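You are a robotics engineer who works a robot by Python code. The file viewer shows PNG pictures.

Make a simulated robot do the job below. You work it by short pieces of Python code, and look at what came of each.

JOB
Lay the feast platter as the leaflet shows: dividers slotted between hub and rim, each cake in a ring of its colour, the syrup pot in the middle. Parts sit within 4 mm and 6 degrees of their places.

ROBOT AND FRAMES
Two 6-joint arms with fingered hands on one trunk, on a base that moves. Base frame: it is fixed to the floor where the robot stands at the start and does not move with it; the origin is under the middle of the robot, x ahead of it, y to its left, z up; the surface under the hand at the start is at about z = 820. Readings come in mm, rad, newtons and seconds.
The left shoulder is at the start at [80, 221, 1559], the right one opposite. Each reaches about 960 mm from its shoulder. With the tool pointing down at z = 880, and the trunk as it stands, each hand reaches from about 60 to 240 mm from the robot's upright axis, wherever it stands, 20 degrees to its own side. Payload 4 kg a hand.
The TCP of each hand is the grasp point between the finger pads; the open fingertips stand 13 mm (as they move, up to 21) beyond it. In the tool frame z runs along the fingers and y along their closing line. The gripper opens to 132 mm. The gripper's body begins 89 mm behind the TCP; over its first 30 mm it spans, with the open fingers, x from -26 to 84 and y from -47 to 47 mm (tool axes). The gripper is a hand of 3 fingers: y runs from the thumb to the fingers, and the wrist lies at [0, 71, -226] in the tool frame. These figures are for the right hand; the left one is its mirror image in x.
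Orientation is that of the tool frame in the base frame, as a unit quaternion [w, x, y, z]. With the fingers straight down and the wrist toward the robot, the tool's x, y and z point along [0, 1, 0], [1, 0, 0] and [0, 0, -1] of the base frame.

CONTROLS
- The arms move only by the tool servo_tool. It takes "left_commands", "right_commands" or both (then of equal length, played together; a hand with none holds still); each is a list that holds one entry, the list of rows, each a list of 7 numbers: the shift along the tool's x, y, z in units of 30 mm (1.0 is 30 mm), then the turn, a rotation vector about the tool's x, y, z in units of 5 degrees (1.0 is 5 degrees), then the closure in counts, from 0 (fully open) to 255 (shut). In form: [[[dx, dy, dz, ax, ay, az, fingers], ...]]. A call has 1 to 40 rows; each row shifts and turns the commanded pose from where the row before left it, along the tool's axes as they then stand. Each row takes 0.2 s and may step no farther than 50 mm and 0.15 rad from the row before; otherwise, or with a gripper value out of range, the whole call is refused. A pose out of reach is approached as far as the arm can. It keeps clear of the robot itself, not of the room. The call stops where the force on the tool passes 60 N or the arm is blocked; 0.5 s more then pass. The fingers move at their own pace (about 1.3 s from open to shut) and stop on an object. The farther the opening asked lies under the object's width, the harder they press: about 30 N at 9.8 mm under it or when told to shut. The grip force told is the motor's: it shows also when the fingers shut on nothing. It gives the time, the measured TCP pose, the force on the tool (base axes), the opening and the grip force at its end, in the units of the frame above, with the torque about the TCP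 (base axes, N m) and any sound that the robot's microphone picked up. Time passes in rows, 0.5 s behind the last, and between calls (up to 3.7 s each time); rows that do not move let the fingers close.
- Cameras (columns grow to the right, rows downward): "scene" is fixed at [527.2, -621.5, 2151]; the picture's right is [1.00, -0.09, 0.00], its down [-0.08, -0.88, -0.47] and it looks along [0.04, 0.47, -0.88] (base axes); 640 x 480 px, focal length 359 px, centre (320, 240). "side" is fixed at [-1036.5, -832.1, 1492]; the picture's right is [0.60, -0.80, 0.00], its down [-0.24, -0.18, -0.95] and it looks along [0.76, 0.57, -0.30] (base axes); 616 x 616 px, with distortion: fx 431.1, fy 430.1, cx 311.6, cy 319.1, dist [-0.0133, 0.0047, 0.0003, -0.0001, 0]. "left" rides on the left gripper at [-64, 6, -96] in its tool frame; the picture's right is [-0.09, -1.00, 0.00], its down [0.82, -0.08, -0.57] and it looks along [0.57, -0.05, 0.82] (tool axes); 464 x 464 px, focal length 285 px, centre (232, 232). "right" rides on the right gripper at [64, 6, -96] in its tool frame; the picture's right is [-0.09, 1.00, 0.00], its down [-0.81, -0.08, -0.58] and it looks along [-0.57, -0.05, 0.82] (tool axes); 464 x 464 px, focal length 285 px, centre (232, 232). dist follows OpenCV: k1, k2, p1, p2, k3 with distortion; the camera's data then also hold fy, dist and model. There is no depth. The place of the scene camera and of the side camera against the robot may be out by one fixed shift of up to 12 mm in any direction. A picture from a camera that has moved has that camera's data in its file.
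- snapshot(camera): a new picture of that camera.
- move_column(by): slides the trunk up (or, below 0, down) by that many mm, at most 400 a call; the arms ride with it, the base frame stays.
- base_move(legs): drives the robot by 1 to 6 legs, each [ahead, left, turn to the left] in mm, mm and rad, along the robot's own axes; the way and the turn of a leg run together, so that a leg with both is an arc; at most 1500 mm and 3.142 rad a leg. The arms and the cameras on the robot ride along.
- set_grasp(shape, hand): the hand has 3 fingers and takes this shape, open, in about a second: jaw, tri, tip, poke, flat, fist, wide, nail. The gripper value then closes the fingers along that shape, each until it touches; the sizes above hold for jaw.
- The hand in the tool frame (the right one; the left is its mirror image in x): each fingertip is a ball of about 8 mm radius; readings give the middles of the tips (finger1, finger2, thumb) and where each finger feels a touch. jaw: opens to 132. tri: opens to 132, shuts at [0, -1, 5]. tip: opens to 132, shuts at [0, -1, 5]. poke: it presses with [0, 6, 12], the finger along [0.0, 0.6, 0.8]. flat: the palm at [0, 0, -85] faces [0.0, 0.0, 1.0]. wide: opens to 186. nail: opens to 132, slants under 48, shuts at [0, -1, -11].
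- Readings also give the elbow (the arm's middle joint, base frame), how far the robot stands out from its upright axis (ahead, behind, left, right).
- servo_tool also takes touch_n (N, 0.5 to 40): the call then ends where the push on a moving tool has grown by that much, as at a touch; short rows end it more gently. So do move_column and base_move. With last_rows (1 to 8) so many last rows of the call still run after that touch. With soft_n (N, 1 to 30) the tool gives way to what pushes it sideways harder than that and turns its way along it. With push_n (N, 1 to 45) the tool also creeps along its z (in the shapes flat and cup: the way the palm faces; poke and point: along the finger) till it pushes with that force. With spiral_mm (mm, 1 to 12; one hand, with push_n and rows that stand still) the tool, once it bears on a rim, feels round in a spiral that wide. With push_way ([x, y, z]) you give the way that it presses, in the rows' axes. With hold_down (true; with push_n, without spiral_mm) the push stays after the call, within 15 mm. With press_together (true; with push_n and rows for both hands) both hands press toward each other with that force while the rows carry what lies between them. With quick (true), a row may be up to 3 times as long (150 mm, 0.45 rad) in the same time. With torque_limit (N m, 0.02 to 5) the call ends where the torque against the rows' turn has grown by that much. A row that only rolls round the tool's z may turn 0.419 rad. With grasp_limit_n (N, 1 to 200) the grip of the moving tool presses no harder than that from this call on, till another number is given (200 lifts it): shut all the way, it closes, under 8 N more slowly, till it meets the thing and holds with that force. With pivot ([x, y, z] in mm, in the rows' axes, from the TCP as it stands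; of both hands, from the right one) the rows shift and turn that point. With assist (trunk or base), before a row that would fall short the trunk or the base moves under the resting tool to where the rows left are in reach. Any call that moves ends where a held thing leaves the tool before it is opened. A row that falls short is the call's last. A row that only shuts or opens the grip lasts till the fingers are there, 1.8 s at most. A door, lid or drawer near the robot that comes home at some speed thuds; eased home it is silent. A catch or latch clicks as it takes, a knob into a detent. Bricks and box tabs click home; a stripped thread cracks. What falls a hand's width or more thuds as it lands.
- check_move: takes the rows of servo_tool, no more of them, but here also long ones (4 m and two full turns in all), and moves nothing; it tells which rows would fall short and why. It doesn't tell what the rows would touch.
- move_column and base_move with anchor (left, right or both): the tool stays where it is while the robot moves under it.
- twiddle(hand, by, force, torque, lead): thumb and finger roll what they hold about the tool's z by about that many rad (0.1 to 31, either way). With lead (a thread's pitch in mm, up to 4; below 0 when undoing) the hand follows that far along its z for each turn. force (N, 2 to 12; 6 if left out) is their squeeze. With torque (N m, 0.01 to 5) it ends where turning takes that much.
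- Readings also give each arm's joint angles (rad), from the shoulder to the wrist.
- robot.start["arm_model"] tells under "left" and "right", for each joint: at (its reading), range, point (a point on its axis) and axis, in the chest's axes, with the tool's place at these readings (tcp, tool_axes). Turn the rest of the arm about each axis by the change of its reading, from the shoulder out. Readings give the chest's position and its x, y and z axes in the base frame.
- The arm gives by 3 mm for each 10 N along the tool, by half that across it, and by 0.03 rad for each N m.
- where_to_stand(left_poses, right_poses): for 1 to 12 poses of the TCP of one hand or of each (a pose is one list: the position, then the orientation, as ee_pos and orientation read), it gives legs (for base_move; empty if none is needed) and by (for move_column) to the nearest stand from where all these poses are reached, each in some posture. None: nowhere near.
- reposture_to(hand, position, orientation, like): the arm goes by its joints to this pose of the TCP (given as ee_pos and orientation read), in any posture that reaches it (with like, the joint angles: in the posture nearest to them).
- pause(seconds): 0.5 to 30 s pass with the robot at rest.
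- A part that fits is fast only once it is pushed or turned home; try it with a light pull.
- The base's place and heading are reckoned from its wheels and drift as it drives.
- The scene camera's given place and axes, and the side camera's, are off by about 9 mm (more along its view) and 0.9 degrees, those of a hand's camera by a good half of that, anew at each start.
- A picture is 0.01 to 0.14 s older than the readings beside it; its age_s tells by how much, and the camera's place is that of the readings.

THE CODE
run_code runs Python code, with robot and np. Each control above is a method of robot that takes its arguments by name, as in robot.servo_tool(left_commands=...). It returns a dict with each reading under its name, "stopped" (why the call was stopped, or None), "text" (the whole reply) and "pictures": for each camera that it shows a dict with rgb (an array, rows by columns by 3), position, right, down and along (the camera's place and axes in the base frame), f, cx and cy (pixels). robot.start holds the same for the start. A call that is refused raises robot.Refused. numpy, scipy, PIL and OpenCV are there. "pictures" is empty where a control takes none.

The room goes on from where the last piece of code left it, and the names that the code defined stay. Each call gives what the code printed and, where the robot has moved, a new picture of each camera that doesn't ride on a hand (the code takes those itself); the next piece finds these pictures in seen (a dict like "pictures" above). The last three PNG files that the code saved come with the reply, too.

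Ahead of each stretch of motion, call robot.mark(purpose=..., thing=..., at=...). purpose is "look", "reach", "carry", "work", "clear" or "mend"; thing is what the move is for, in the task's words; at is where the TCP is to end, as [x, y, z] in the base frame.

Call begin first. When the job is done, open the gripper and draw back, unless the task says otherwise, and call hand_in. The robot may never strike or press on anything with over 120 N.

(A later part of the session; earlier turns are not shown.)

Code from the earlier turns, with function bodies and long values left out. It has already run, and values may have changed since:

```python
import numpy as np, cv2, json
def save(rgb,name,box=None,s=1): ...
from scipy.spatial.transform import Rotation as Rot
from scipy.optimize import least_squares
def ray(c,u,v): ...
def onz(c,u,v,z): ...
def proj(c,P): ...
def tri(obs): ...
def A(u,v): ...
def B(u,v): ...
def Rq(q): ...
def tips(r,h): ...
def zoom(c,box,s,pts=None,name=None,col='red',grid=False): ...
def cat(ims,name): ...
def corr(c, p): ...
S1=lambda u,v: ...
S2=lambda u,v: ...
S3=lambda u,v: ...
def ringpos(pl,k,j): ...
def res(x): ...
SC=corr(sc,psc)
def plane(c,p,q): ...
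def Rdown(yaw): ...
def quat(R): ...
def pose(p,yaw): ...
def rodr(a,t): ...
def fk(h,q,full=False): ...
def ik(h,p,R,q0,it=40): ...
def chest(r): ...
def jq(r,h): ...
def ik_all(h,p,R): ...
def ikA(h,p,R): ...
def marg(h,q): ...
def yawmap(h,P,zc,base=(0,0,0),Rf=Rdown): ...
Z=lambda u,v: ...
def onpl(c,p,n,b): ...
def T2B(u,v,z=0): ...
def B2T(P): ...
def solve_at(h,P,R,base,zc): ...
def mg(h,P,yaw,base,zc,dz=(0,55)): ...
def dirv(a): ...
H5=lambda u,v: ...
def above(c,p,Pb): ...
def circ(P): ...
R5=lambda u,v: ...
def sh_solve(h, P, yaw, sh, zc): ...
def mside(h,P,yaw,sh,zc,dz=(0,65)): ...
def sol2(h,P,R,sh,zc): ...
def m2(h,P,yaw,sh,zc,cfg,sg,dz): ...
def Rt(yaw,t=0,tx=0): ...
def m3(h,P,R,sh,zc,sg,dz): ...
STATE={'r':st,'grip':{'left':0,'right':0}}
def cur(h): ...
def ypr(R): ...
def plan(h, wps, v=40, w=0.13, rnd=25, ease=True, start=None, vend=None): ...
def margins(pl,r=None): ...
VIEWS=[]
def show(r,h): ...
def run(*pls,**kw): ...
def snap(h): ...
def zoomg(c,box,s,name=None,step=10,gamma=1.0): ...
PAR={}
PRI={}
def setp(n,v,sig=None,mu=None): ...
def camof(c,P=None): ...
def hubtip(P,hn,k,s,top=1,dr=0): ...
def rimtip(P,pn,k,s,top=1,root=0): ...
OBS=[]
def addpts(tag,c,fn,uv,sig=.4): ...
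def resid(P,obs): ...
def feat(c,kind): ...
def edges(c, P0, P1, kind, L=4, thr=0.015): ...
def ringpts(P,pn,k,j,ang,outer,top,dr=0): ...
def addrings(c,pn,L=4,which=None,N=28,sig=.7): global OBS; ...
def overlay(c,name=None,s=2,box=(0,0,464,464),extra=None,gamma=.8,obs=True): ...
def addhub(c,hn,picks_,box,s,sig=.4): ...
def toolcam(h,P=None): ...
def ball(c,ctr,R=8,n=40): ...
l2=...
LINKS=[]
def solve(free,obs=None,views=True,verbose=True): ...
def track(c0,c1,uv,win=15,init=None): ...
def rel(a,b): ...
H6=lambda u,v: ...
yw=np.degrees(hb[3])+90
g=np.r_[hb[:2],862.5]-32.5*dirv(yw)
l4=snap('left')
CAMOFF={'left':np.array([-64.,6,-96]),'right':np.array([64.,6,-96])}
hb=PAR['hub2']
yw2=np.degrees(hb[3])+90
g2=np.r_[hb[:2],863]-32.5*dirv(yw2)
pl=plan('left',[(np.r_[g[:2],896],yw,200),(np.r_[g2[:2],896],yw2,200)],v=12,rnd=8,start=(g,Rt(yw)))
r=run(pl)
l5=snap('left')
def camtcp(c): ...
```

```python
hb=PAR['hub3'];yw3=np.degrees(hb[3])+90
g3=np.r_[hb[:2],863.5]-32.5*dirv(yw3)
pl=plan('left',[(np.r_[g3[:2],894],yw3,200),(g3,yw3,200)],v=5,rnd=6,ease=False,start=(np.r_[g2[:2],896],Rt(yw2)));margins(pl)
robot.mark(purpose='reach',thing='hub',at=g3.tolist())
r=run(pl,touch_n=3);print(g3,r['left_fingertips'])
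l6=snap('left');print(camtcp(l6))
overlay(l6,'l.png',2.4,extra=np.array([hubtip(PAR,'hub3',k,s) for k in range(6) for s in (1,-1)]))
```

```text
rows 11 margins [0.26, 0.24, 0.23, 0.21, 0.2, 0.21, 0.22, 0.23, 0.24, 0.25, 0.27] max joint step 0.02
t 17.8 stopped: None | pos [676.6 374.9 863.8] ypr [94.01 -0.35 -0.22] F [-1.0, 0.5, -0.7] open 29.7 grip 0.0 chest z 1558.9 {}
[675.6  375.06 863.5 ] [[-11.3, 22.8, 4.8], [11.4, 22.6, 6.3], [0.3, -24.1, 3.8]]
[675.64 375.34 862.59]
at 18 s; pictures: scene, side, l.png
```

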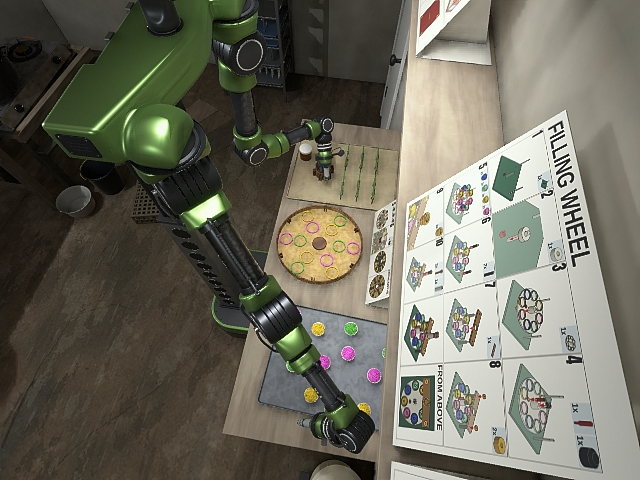

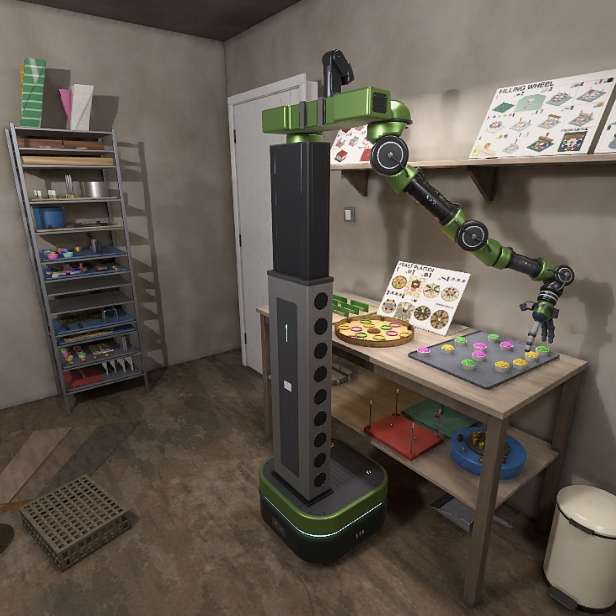

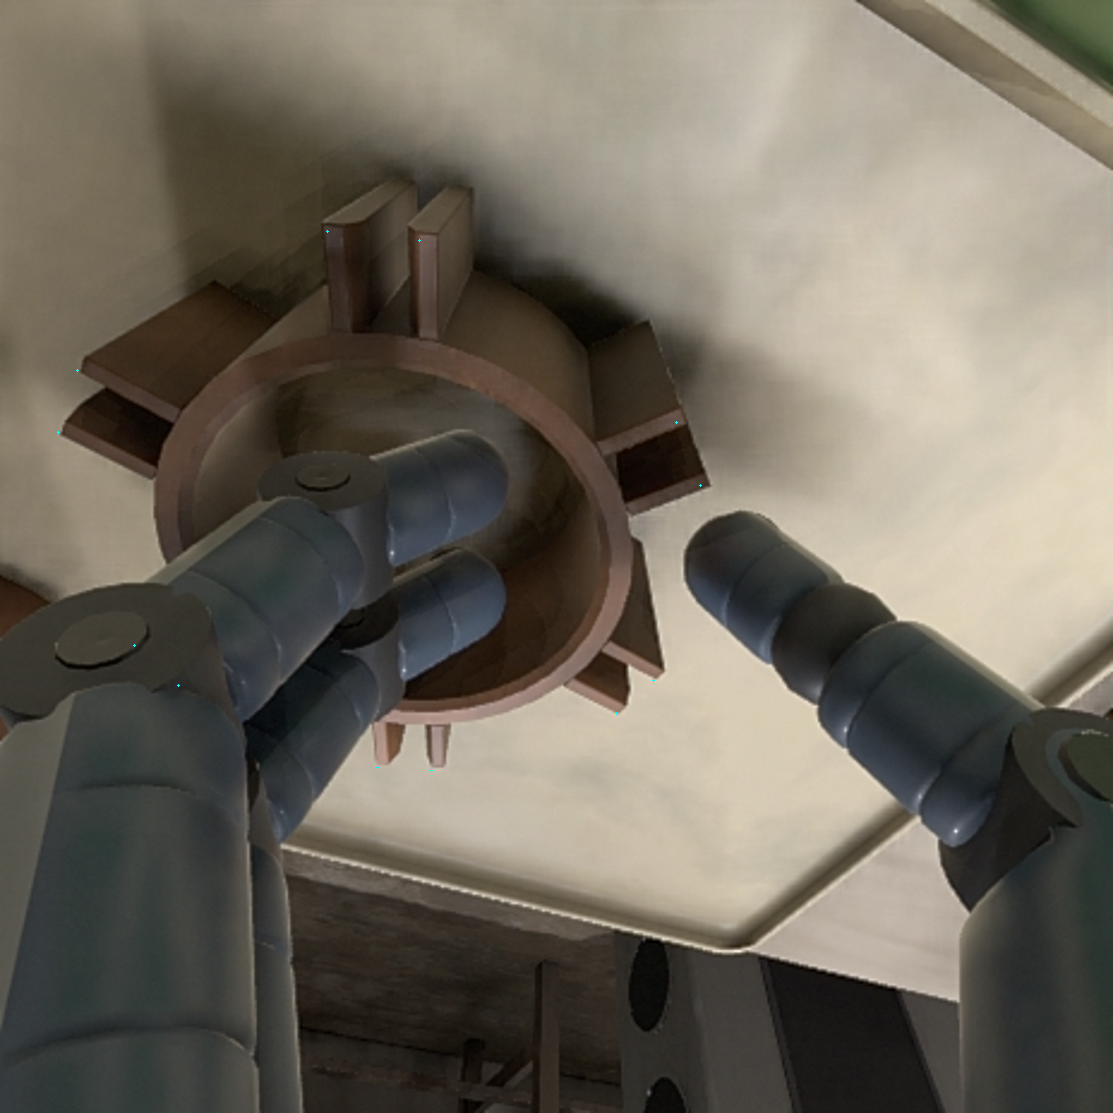

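```python
addhub(l6,'hub3',{(0,1):(334,225),(0,-1):(427,234),(0,1,0):(406,182),(0,-1,0):(463,188),(1,-1):(84,366),(1,1):(64,429),(3,-1):(383,763),(3,1):(437,766),(5,1):(684,416),(5,-1):(707,479),(4,1):(660,674),(4,-1):(622,709)},(0,0),2.4)
def grip(h,v,n=1,**kw):
    r=robot.servo_tool(**{h+'_commands':[[[0,0,0,0,0,0,v]]*n]},**kw);STATE['r']=r;STATE['grip'][h]=v;show(r,h);print(r[h+'_fingertips']);return r
r=grip('left',255,2,grasp_limit_n=20)
l7=snap('left');print(camtcp(l7))
overlay(l7,'l.png',2.4,extra=np.array([hubtip(PAR,'hub3',k,s) for k in range(6) for s in (1,-1)]))
```

```text
t 19.6 stopped: None | pos [676.4 374.9 864. ] ypr [94.01 -0.35 -0.22] F [-0.9, -0.6, 0.6] open 3.5 grip 20.3 chest z 1558.9 {'left_touch': [[-12.9, 2.7, 4.6], [13.4, 2.2, 5.4], [-0.5, -4.8, 3.9]]}
[[-12.6, 7.7, 4.6], [12.0, 7.7, 4.9], [-0.3, -10.8, 2.3]]
[675.44 375.34 862.79]
at 20 s; pictures: scene, side, l.png
```

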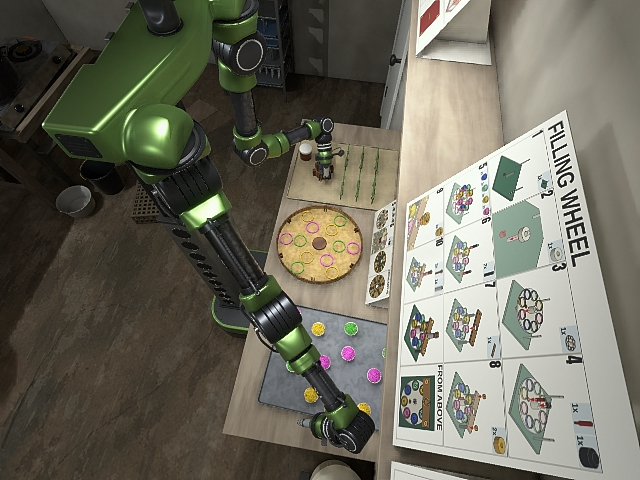

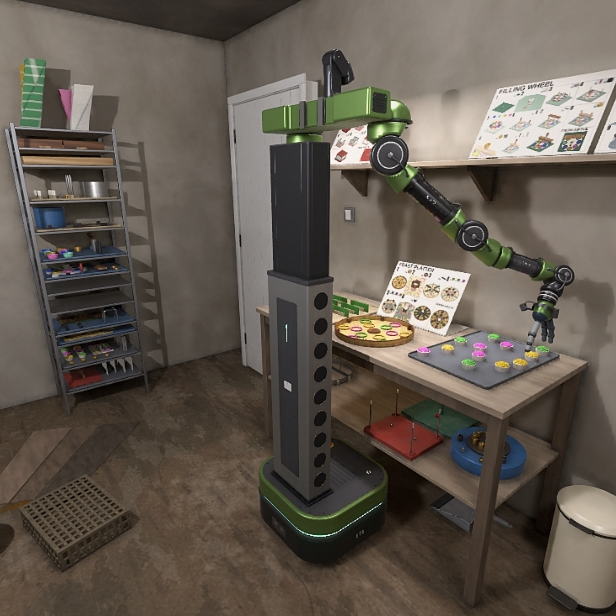

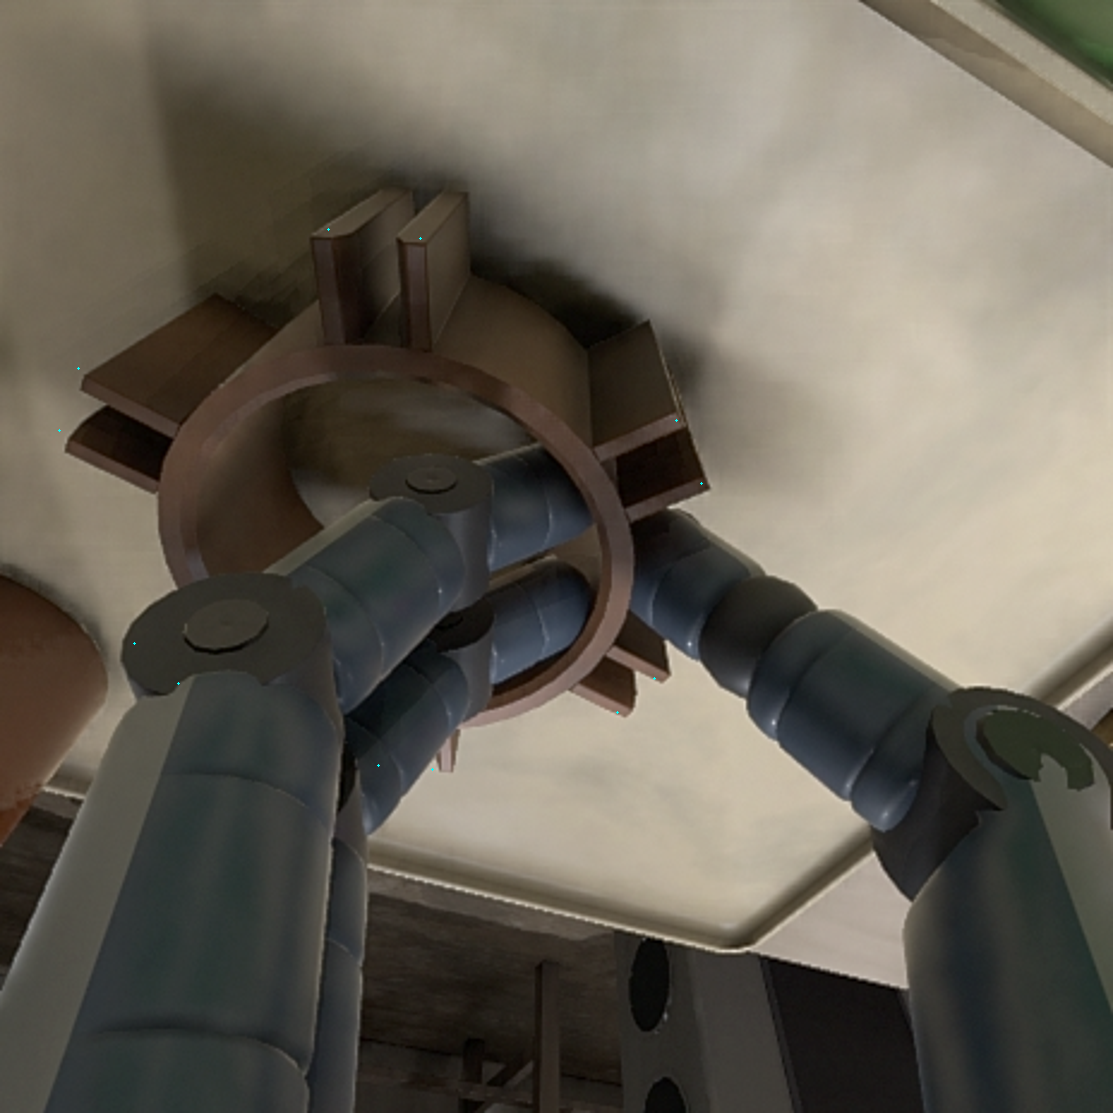

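```python
pc=PAR['plat1'];ywp=np.degrees(pc[3])+120
tp=np.r_[pc[:2],897]-31.5*dirv(ywp)
robot.mark(purpose='carry',thing='hub',at=tp.tolist())
r=robot.move_column(by=25);STATE['r']=r;show(r,'left');print(r['trunk travel left (down, up)'])
c0=(g3+[0,0,25],Rt(yw3))
pl=plan('left',[(g3+[0,-15,58],None,None),(tp+[0,25,25],ywp,None),(tp,ywp,None)],v=35,start=c0)
if margins(pl)>0.05 and r['left_grasp_force']>10:
    r=run(pl);print(tp,r['left_fingertips'])
    l8=snap('left');print(camtcp(l8));zoomg(l8,(0,0,464,464),2.4,'l.png',gamma=.8)
```

```text
t 20.5 stopped: None | pos [676.6 376.6 886.6] ypr [94.01 -0.35 -0.22] F [-0.2, -0.4, -0.8] open 3.6 grip 19.8 chest z 1584.7 {'left_touch': [[-12.7, 2.8, 3.8], [13.1, 2.5, 4.4], [0.5, -4.2, 3.4]]}
[-837.0, 3.0]
rows 13 margins [0.24, 0.26, 0.34, 0.44, 0.54, 0.65, 0.71, 0.71, 0.72, 0.75, 0.61, 0.55, 0.53] max joint step 0.16
t 23.7 stopped: None | pos [627.1  12.5 896.4] ypr [105.29  -0.02  -0.11] F [-0.5, -0.3, -0.1] open 3.0 grip 19.4 chest z 1583.6 {'left_touch': [[-13.3, 3.0, 4.6], [12.4, 1.8, 4.9], [-0.6, -4.1, 4.5]]}
[625.04  10.65 897.  ] [[-12.6, 7.7, 4.6], [12.0, 7.7, 4.9], [0.4, -10.0, 2.5]]
[625.22  12.83 895.87]
at 24 s; pictures: scene, side, l.png
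```

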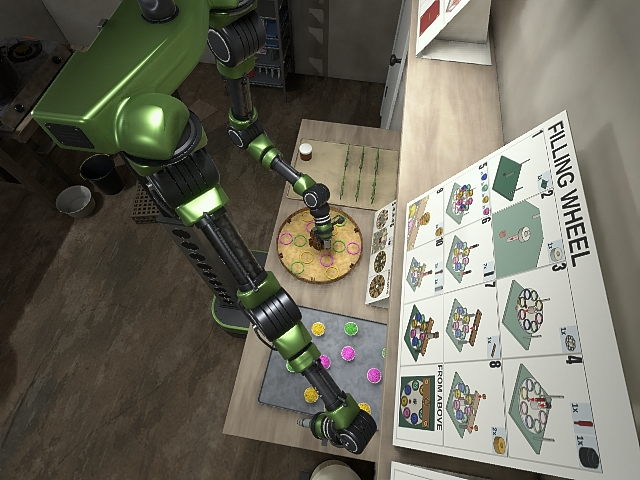

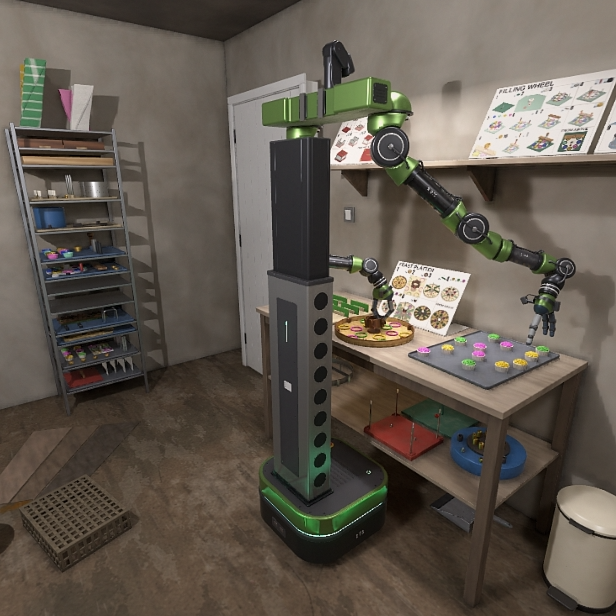

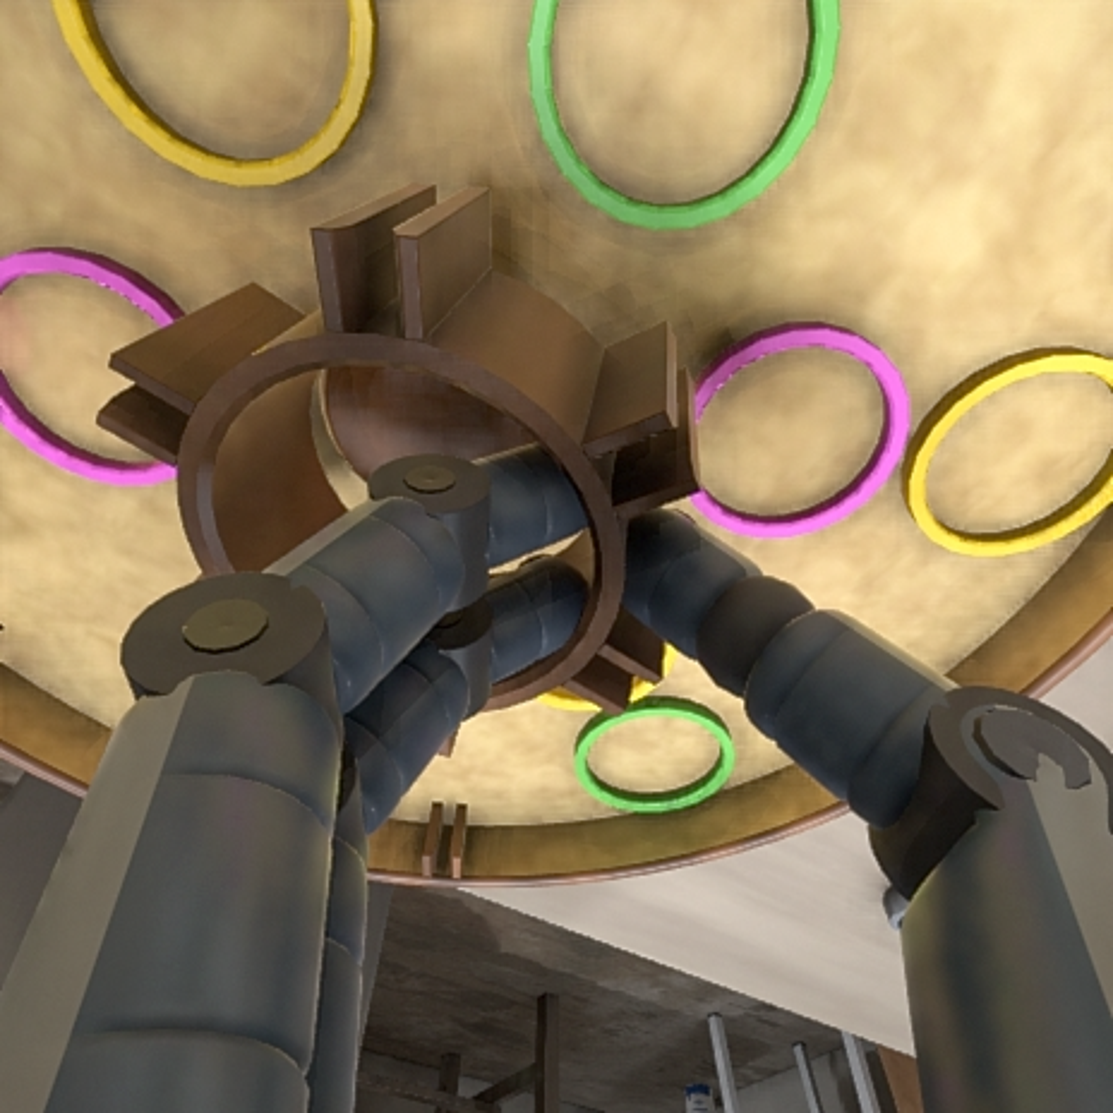

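```python
def camof(c,P=None):
    P=P or PAR;p=P[c['cam']].copy();k='v%d'%c['id']
    if k not in P: setp(k,np.zeros(6),[.0012]*3+[.9]*3);P[k]=PAR[k]
    return corr(c,p+P[k])
for k in PRI:
    if k[0]=='v' and k[1].isdigit(): PRI[k]=(np.zeros(6),np.array([.0012]*3+[.9]*3))
ALL=['left','hub0','hub1','hub2','hub3','hubdim','plat0','plat1','ringdim']
LINKS.append(lambda P:np.array([P['hub2'][2]-P['hub1'][2],P['hub3'][2]-P['hub1'][2]])/.2)
addrings(l8,'plat1',8);solve(['plat1'],OBS[-1:],verbose=False);addrings(l8,'plat1',3);solve(ALL)
for c in VIEWS:
    k='v%d'%c['id']
    if k in PAR and c['cam']=='left':
        M=np.c_[c['right'],c['down'],c['along']];print(k,M@PAR[k][3:],np.array(c['r']['left_ee_pos'])-camtcp(c),PAR[k][:3]*1000)
overlay(l8,'a.png',2.4)
zoomg(l8,(30,65,310,325),4,'b.png',gamma=.7)
```

```text
left [-0.0043, -0.0064, 0.0072, -5.5524, -2.5593, 1.9675] +- [0.0009, 0.0023, 0.003, 0.9784, 1.8571, 2.5295]
hub0 [650.567, 363.3422, 831.0965, 0.2167] +- [0.9, 0.897, 3.0147, 0.0039]
hub1 [652.6786, 362.0165, 831.1238, 0.2096] +- [1.3247, 1.325, 3.0117, 0.0037]
hub2 [680.2242, 381.529, 831.1401, 0.1148] +- [1.2883, 1.2983, 3.0151, 0.004]
hub3 [673.5708, 406.0129, 831.1622, 0.0655] +- [1.0927, 1.1021, 3.0138, 0.0038]
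hubdim [47.6392, 5.1883, 39.5736, 36.5] +- [0.1924, 0.0353, 0.396, 2.0]
plat0 [614.6438, 43.7323, 835.802, -0.2599] +- [1.2543, 1.1963, 3.0127, 0.0038]
plat1 [614.5055, 42.6605, 835.8212, -0.267] +- [1.1111, 1.1109, 3.0103, 0.0035]
ringdim [81.8941, 140.5939, 23.2148, 27.5558, 3.3467] +- [0.3086, 0.5167, 0.0922, 0.1071, 0.1529]
[('hub', 2, 26, 0.22), ('hub', 0, 28, 0.16), ('rings', 0, 88, 0.33), ('rings', 2, 70, 0.29), ('hub', 3, 22, 0.22), ('rings', 3, 72, 0.26), ('hub', 4, 12, 0.15), ('hub', 6, 22, 0.64), ('hub', 7, 24, 0.18), ('rings', 9, 224, 0.36)]
v0 [ 0.13 -0.16  0.14] [ 0.94  0.66 -0.2 ] [-0.56 -0.41  0.46]
v2 [-0.13  0.17  0.1 ] [ 2.33 -0.94 -0.05] [ 0.13  0.14 -0.56]
v3 [-0.25  0.09  0.09] [ 1.93  0.43 -0.52] [ 0.16 -0.72  0.23]
v4 [-0.01 -0.01 -0.34] [0.29 0.56 1.11] [-0.11  0.35  0.23]
v6 [ 0.27 -0.31 -0.68] [1.52 0.23 0.07] [-0.25  0.12 -0.4 ]
v7 [-0.27  0.3  -0.1 ] [ 0.96 -0.44  1.21] [-0.47  0.08  0.55]
v8 [0. 0. 0.] [ 0.96 -0.44  1.21] [0. 0. 0.]
v9 [ 0.25 -0.09  0.63] [ 1.88 -0.33  0.53] [ 1.    0.31 -0.34]
at 24 s; pictures: a.png, b.png
```

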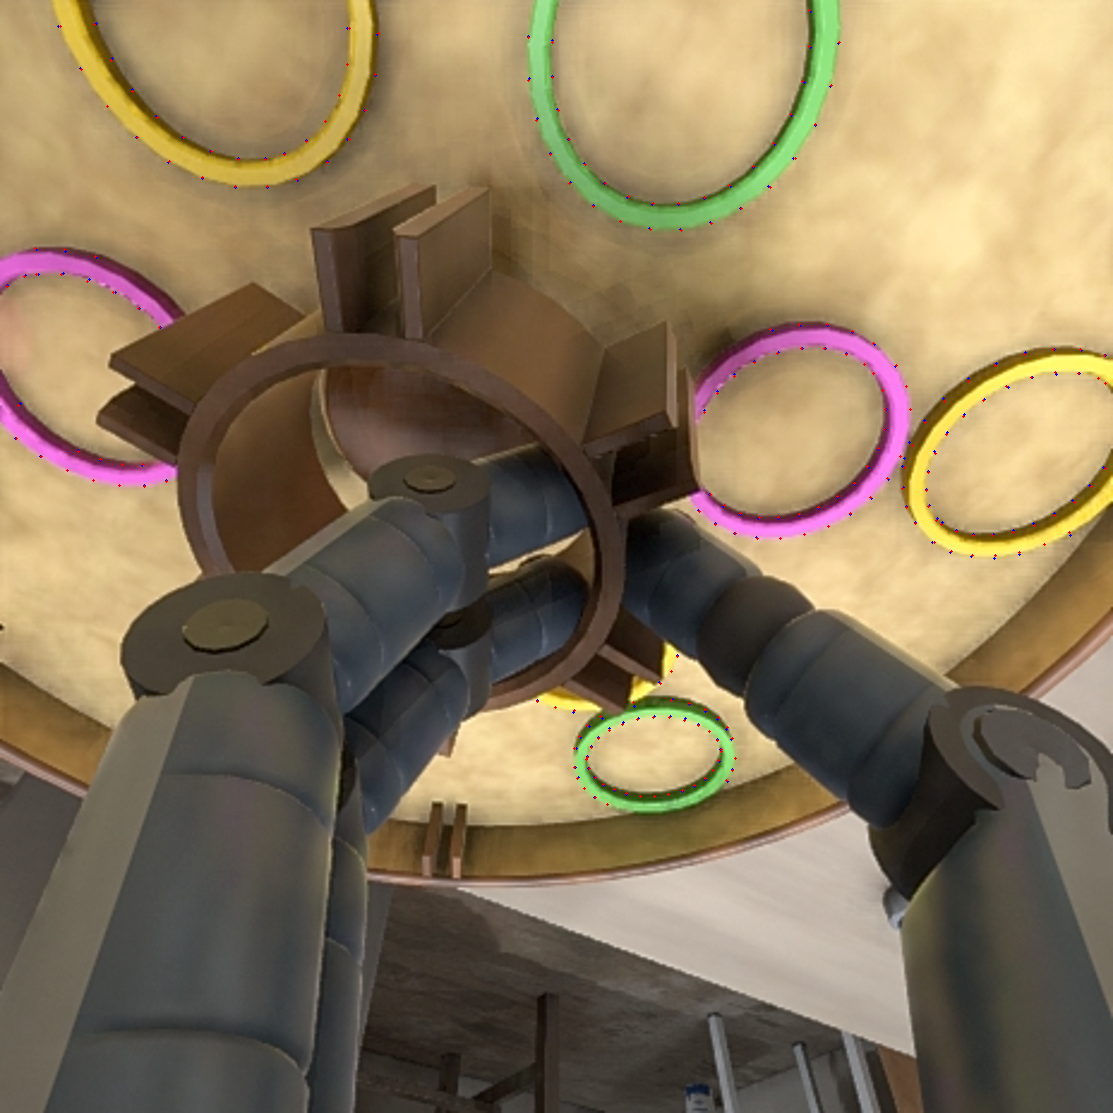

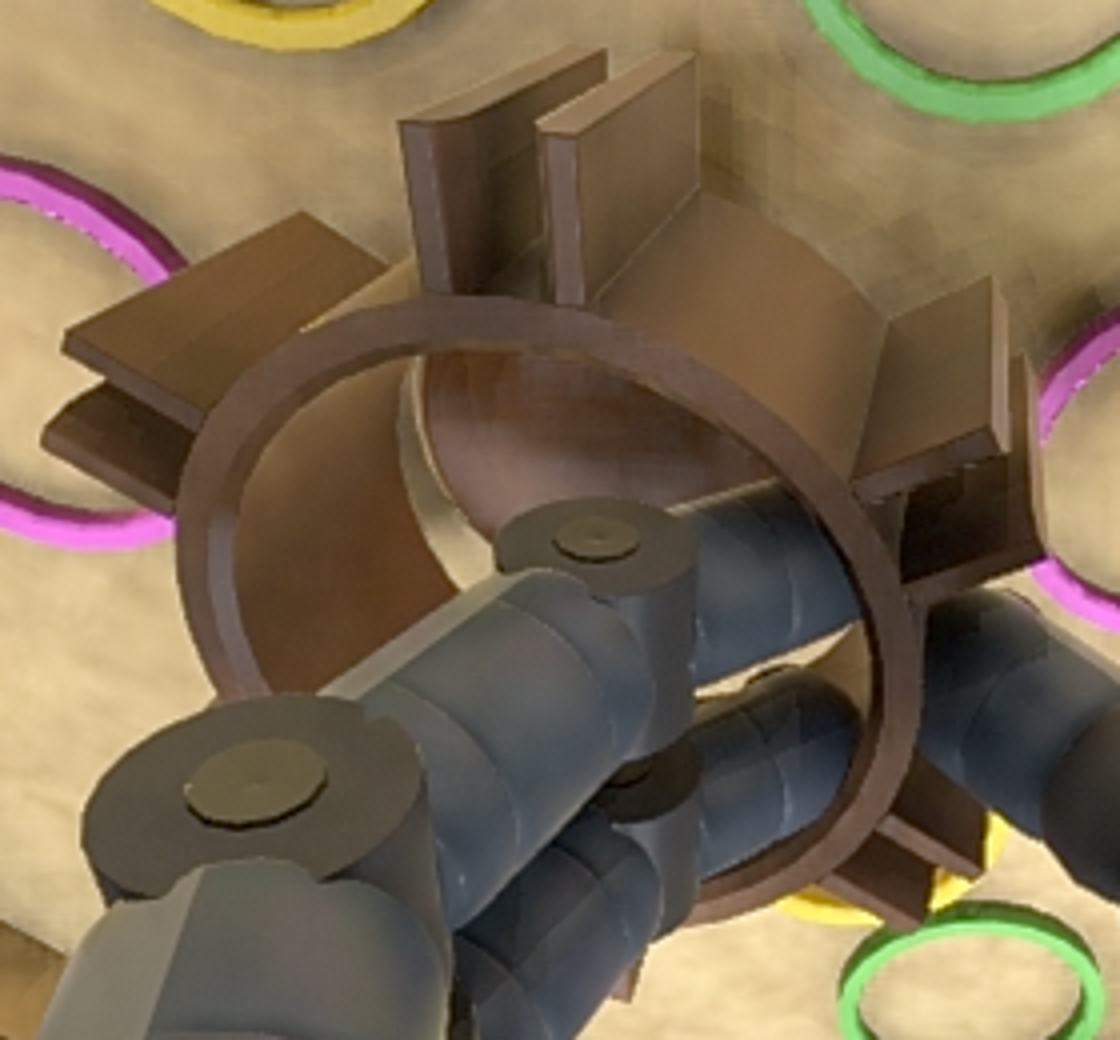

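```python
def hubloc(k,lat,top,rad=None):
    d=PAR['hubdim'];a=k*np.pi/3;e=np.array([np.cos(a),np.sin(a)]);n=np.array([-e[1],e[0]])
    return np.r_[(d[0] if rad is None else rad)*e+lat*n,top*d[2]]
def fit6(c,X,uv,p0,yaw0):
    cc=camof(c)
    f=lambda x:(proj(cc,X@(Rot.from_rotvec(x[3:]).as_matrix()@Rot.from_euler('z',yaw0).as_matrix()).T+x[:3])-uv).ravel()
    s=least_squares(f,np.r_[p0,0,0,0],loss='soft_l1',f_scale=.5,x_scale=[1,1,1,.01,.01,.01]);print('res',s.fun.round(1))
    return s.x[:3],Rot.from_rotvec(s.x[3:]).as_matrix()@Rot.from_euler('z',yaw0).as_matrix()
hp={(0,6.8,1):(401,122),(0,3.6,0):(607,50),(0,-6.8,1):(577,137),(0,-6.8,0):(695,54),(0,-6.8,0,35.3):(698,190),(1,-6.8,1):(66,334),(1,-6.8,0):(302,211),(1,6.8,1):(43,445),(5,6.8,1):(995,432),(5,6.8,0):(992,277),(5,6.8,0,35.3):(888,320),(5,-6.8,1):(1046,557),(4,6.8,1):(986,868),(4,-6.8,1):(912,930),(3,6.8,1):(630,1001)}
ph,Rh=fit6(l8,np.array([hubloc(*k) for k in hp]),np.array([(30+u/4,65+v/4) for u,v in hp.values()]),[616,43,863],np.radians(15))
pt_,Rt_=camtcp(l8),Rq(l8['r']['left_orientation'])
print(ph,Rot.from_matrix(Rh).as_euler('ZYX',degrees=True),'in tool',Rt_.T@(ph-pt_),Rt_.T@Rh[:,2])
cc=camof(l8)
for zb in (840,843,846):
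    print(zb,[round(float(np.linalg.norm(onz(cc,30+u/4,65+v/4,zb)[:2]-PAR['plat1'][:2])),1) for u,v in [(425,385),(432,450),(460,505),(490,535)]])
# rim slot seen at 195 deg
print([onz(cc,u/2.4,v/2.4,PAR['plat1'][2])-np.r_[PAR['plat1'][:3]] for u,v in [(438,803),(462,805)]],np.degrees(PAR['plat1'][3]))
zoomg(l8,(150,315,220,380),12,'b.png',gamma=.7)
```

```text
res [-0.9  0.  -2.5 -0.1  1.6  0.3  1.2  1.   0.5  0.   0.9 -1.7  0.4 -0.8 -0.5  1.2 -1.7 -2.5 -0.7 -1.3 -1.2 -0.1  0.8  1.4  0.2 -0.2 -1.   1.5  0.8
  0. ]
[618.4   38.43 861.95] [17.02 -0.57 -7.21] in tool [-0.16 26.43 33.97] [ 0.01  0.13 -0.99]
840 [28.1, 28.4, 28.3, 27.7]
843 [27.4, 27.2, 26.7, 26.0]
846 [26.8, 26.1, 25.2, 24.2]
[array([-152.57,  -35.62,    0.  ]), array([-150.64,  -44.29,    0.  ])] -15.297188119843078
at 24 s; pictures: b.png
```

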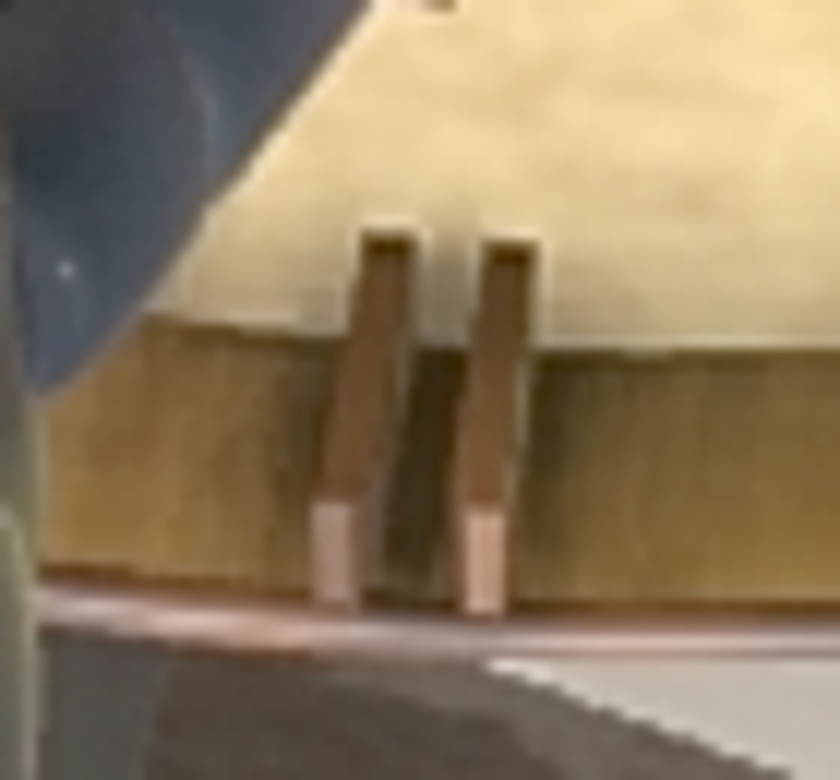

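```python
l9=snap('left');print(l9['position']-l8['position'])
hp2={(k[0],{6.8:6.4,-6.8:-6.4,3.6:2.5}[k[1]],*k[2:]):v for k,v in hp.items()}
ph,Rh=fit6(l8,np.array([hubloc(*k) for k in hp2]),np.array([(30+u/4,65+v/4) for u,v in hp2.values()]),[616,43,863],np.radians(15))
def truepose(c):
    h=c['cam'];R=Rq(c['r'][h+'_orientation']);cc=corr(c,np.r_[0,0,0,PAR.get('v%d'%c['id'],np.zeros(6))[3:]]);return cc['position']-R@CAMOFF[h],R
pt_,Rt_=truepose(l8)
print(ph,Rot.from_matrix(Rh).as_euler('ZYX',degrees=True))
pc=PAR['plat1'];Rd=Rot.from_euler('z',pc[3]+np.pi/6).as_matrix()
Rn=Rd@Rh.T@Rt_;pn=pc[:3]+Rd@Rh.T@(pt_-ph);print(pn,ypr(Rn))
pl=plan('left',[(pn+[0,0,16],ypr(Rn),None),(pn+[0,0,-3],None,None)],v=4.5,w=.04,rnd=3,ease=False,start=(pt_,Rt_));margins(pl)
robot.mark(purpose='carry',thing='hub',at=pn.tolist())
r=run(pl,touch_n=3)
l10=snap('left');print(camtcp(l10));zoomg(l10,(0,0,464,464),2.4,'l.png',gamma=.8)
```

```text
[0. 0. 0.]
res [ 0.2  0.1  0.1 -0.3  0.   0.1  0.2  0.4 -0.4 -0.4  0.5 -0.5  0.1 -0.2 -0.3  0.6 -1.  -1.5 -0.1 -0.9 -0.6  0.4  0.7  0.4 -0.1  0.3 -0.1  0.9  0.3
 -0.2]
[618.59  38.38 862.03] [17.14 -0.73 -7.24]
[621.76  12.87 866.68] [102.96   0.94  -7.33]
rows 8 margins [0.52, 0.5, 0.49, 0.48, 0.49, 0.49, 0.5, 0.51] max joint step 0.03
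t 25.8 stopped: None | pos [622.4  12.3 864.4] ypr [102.93   0.8   -7.24] F [-0.1, 0.5, 0.0] open 3.6 grip 20.6 chest z 1583.5 {'left_touch': [[-13.2, 2.3, 4.0], [13.2, 2.8, 4.9], [-0.3, -4.9, 4.2]]}
[622.35  11.37 864.81]
at 26 s; pictures: scene, side, l.png
```

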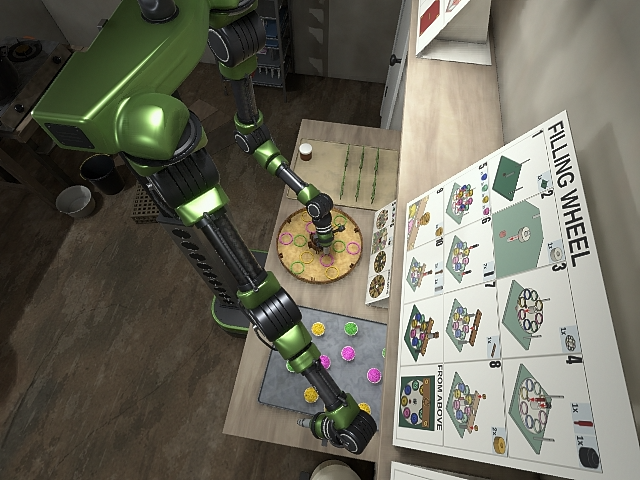

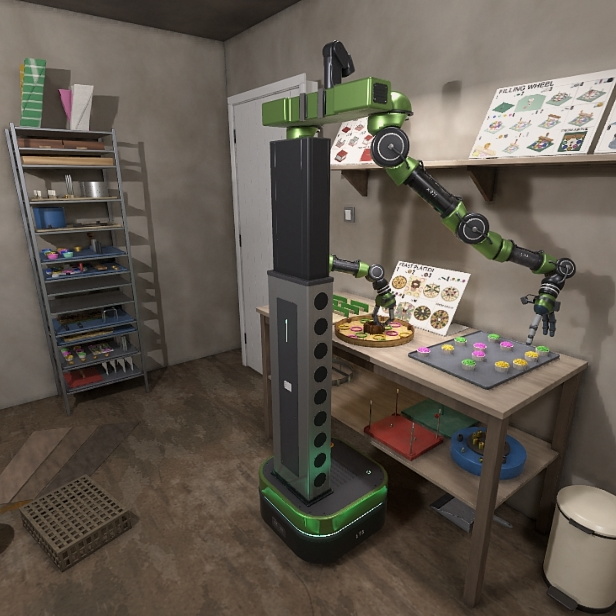

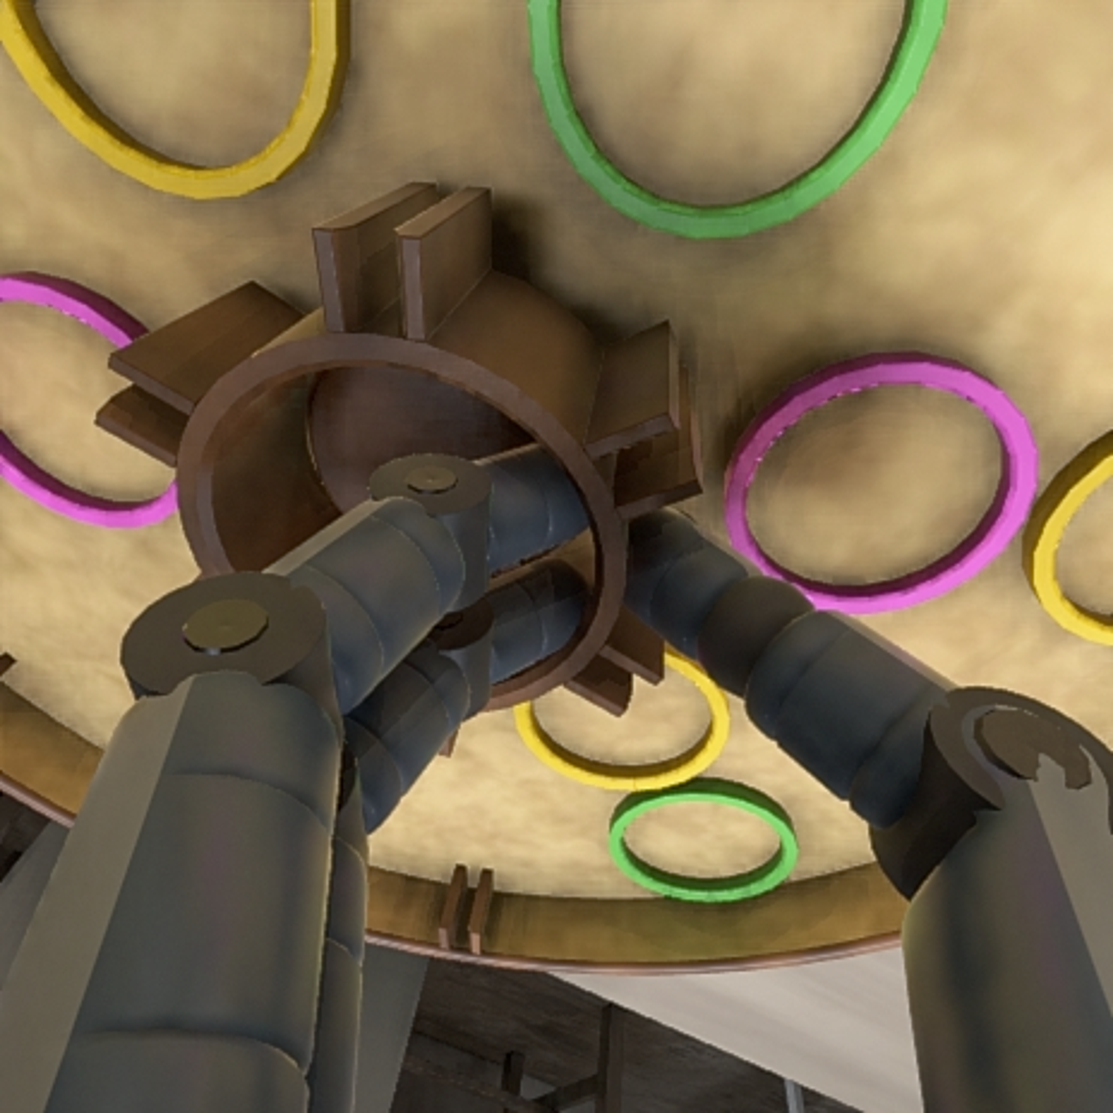

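```python
addrings(l10,'plat1',8);solve([],OBS[-1:],verbose=False);addrings(l10,'plat1',3);solve(ALL)
uv8=np.array([(30+u/4,65+v/4) for u,v in hp2.values()])
X=np.array([hubloc(*k) for k in hp2])
uv10=track(l8,l10,uv8,7);d=uv10-uv8;print(d.round(1).T)
ph,Rh=fit6(l10,X,uv8+np.median(d,0),[616,43,836],np.radians(15))
print(ph-PAR['plat1'][:3],Rot.from_matrix(Rh).as_euler('ZYX',degrees=True),np.degrees(PAR['plat1'][3])+30)
for c in VIEWS:
    k='v%d'%c['id']
    if k in PAR and c['cam']=='left':
        M=np.c_[c['right'],c['down'],c['along']];print(k,M@PAR[k][3:],np.array(c['r']['left_ee_pos'])-camtcp(c),PAR[k][:3]*1000)
```

```text
left [-0.0051, -0.0065, 0.0069, -5.5805, -3.3926, 2.6687] +- [0.0008, 0.002, 0.0026, 0.9421, 1.7718, 2.4735]
hub0 [650.6575, 363.495, 829.8876, 0.2169] +- [0.8848, 0.8793, 2.8591, 0.0035]
hub1 [653.0496, 362.032, 829.916, 0.21] +- [1.3098, 1.3033, 2.8572, 0.0033]
hub2 [680.3643, 381.6919, 829.9355, 0.1151] +- [1.2742, 1.2784, 2.8619, 0.0036]
hub3 [673.6681, 406.1274, 829.959, 0.0656] +- [1.0819, 1.0855, 2.861, 0.0034]
hubdim [47.71, 5.1954, 39.5861, 36.5] +- [0.1772, 0.0343, 0.3895, 2.0]
plat0 [614.7205, 43.3776, 834.374, -0.2598] +- [1.1779, 1.1363, 2.8538, 0.0034]
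plat1 [614.9099, 42.1626, 834.3958, -0.2667] +- [1.0028, 1.0064, 2.8521, 0.0031]
ringdim [82.0016, 140.8187, 23.3064, 27.5501, 3.5919] +- [0.278, 0.4671, 0.0827, 0.0958, 0.1302]
[('hub', 2, 26, 0.24), ('hub', 0, 28, 0.18), ('rings', 0, 88, 0.38), ('rings', 2, 70, 0.32), ('hub', 3, 22, 0.24), ('rings', 3, 72, 0.3), ('hub', 4, 12, 0.15), ('hub', 6, 22, 0.65), ('hub', 7, 24, 0.18), ('rings', 9, 224, 0.36), ('rings', 11, 164, 0.42)]
[[-124.6   22.2   11.1  -29.   115.1  -54.1   21.    -0.6   32.1   26.4  -62.3   37.9    1.2   -0.4    0.3]
 [  18.7   -2.   -10.6   -4.1 -131.   -37.    -6.     0.    64.1    4.   -58.2   -2.8   -0.7   -0.2    0.4]]
res [ 0.2  0.  -0.  -0.5  0.1 -0.   0.1  0.2 -0.4 -0.3  0.7 -0.3 -0.1 -0.1 -0.   0.8 -0.9 -1.4  0.  -0.8 -0.7  0.5  0.8  0.5 -0.2  0.4 -0.2  1.   0.3
 -0.3]
[ 0.76 -0.63 -2.21] [14.7  -0.49 -0.39] 14.722055836867597
v0 [ 0.11 -0.18  0.17] [ 0.94  0.66 -0.2 ] [-0.39 -0.35  0.54]
v2 [-0.12  0.19  0.15] [ 2.33 -0.94 -0.05] [ 0.42  0.09 -0.63]
v3 [ 0.03 -0.01  0.13] [ 1.93  0.43 -0.52] [ 0.47 -0.62  0.08]
v4 [-0.01 -0.01 -0.39] [0.29 0.56 1.11] [-0.1   0.36  0.24]
v6 [ 0.3  -0.33 -0.71] [1.52 0.23 0.07] [-0.21  0.15 -0.43]
v7 [-0.3   0.31 -0.15] [ 0.96 -0.44  1.21] [-0.3   0.08  0.6 ]
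v8 [0. 0. 0.] [ 0.96 -0.44  1.21] [0. 0. 0.]
v9 [ 0.56 -0.69  0.57] [ 1.88 -0.33  0.53] [ 1.38  0.54 -0.38]
v11 [-0.59  0.7   0.12] [ 0.05  0.93 -0.41] [-1.38 -0.39  0.13]
at 26 s; pictures: none, as the robot has not moved
```

```python
pt_,Rt_=truepose(l10)
pl=plan('left',[(pt_+[-.5,.4,-6],None,None)],v=1.5,ease=False,start=(pt_,Rt_))
r=run(pl,touch_n=2.5)
l11=snap('left');print(camtcp(l11),r['left_fingertips']);zoomg(l11,(0,0,464,464),2.4,'l.png',gamma=.8)
```

```text
t 26.9 stopped: stopped in row 3 (left hand): the force on the tool changed by as much as was asked; the commanded pose now lies on the row's line, as far along as the tool got | pos [622.3  10.9 864. ] ypr [102.93   0.8   -7.24] F [0.5, -0.4, -0.8] open 3.6 grip 20.2 chest z 1583.5 {'left_touch': [[-13.1, 3.3, 4.4], [13.7, 1.7, 5.1], [0.1, -5.4, 3.9]]}
[621.85  11.17 864.61] [[-12.6, 7.7, 4.6], [12.0, 7.7, 4.9], [0.4, -10.0, 2.5]]
at 27 s; pictures: scene, side, l.png
```

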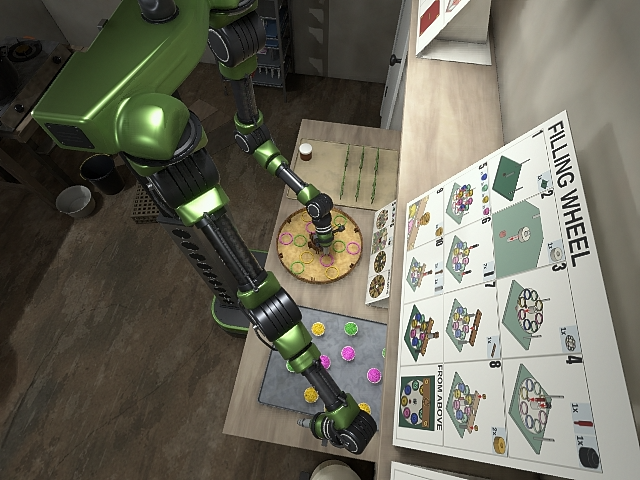

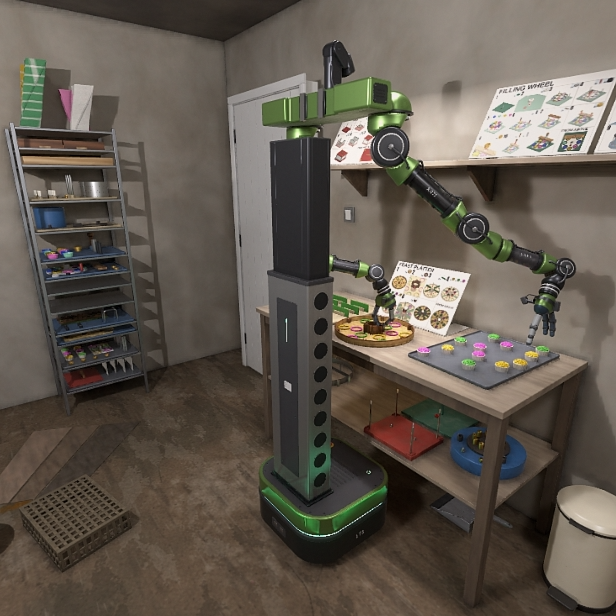

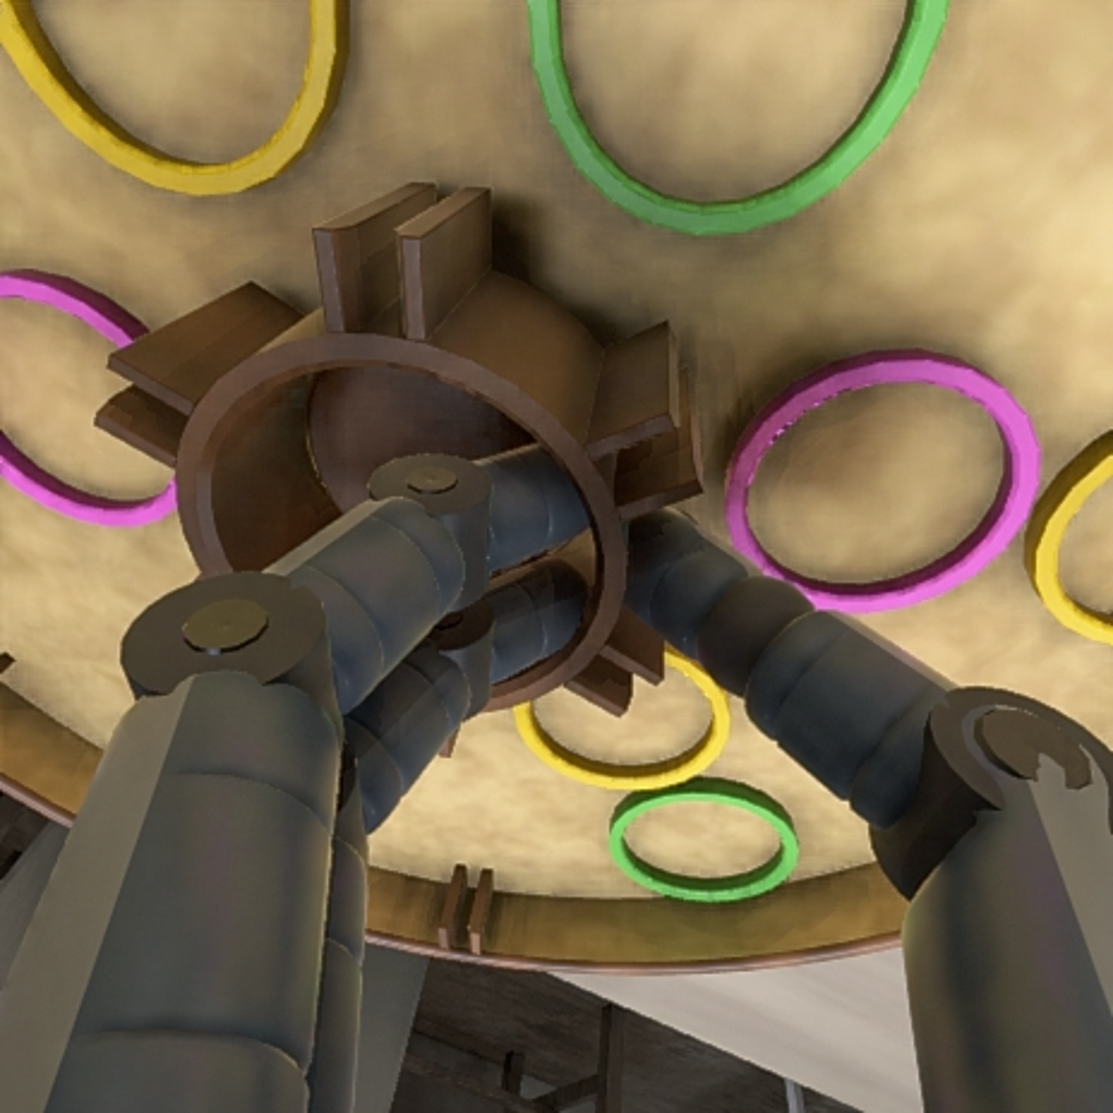

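```python
cc=camof(l2);print('div0 near end top',onz(cc,880/2,143/2,868),onz(cc,803/2,133/2,830))
D9=lambda u,v:(280+u/9,130+v/9)
off=onz(cc,803/2,133/2,830)-onz(SC,*D9(545,625),830);print(off)
ends=[(onz(SC,*D9(*a),830)+off,onz(SC,*D9(*b),868)+off) for a,b in [((545,625),(625,128)),((686,643),(753,143)),((825,663),(886,160))]]
DIV=[]
for a,b in ends:
    d=(b-a)[:2];L=np.linalg.norm(d);d/=L;print(a,b,L,np.degrees(np.arctan2(d[1],d[0])),B2T(a),B2T(b))
    DIV+=[a[:2]+65*d,b[:2]-65*d]
print(DIV)
pt_,Rt_=truepose(l11);e=ypr(Rt_)
hv=np.r_[DIV[0],915]
pl=plan('left',[(pt_+[0,0,42],None,None),(np.r_[hv[:2]+[-25,-50],935],(155,0,0),None),(hv,(165,0,0),None)],v=35,rnd=18,start=(pt_,Rt_))
pl['rows']=[[0,0,0,0,0,0,200]]+[rw[:6]+[200] for rw in pl['rows']];pl['grip']=200
print(np.array([p for p,R in pl['poses']])[:4]);margins(pl)
```

```text
div0 near end top [732.77 250.78 868.  ] [731.27 252.54 830.  ]
[ 0.34 -1.57 -0.  ]
[731.27 252.54 830.  ] [808.53 533.7  868.  ] 291.58215135904834 74.6356540085263 [640.99 433.2 ] [642.85 724.78]
[799.08 235.09 830.  ] [873.87 516.97 868.  ] 291.62694355938595 75.13987032463237 [711.  433.9] [710.29 725.52]
[865.34 216.68 830.  ] [941.26 498.71 868.  ] 292.0705571508019 74.93491634526833 [779.78 433.26] [780.11 725.33]
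[array([748.5 , 315.22]), array([791.31, 471.03]), array([815.75, 297.92]), array([857.2 , 454.14]), array([882.24, 279.44]), array([924.36, 435.94])]
[[621.85  11.17 883.62]
 [628.36  27.43 908.4 ]
 [641.13  59.35 911.99]
 [653.9   91.26 915.56]]
rows 12 margins [0.48, 0.44, 0.43, 0.43, 0.44, 0.45, 0.47, 0.48, 0.48, 0.48, 0.47, 0.46] max joint step 0.12
at 27 s; pictures: none, as the robot has not moved
```

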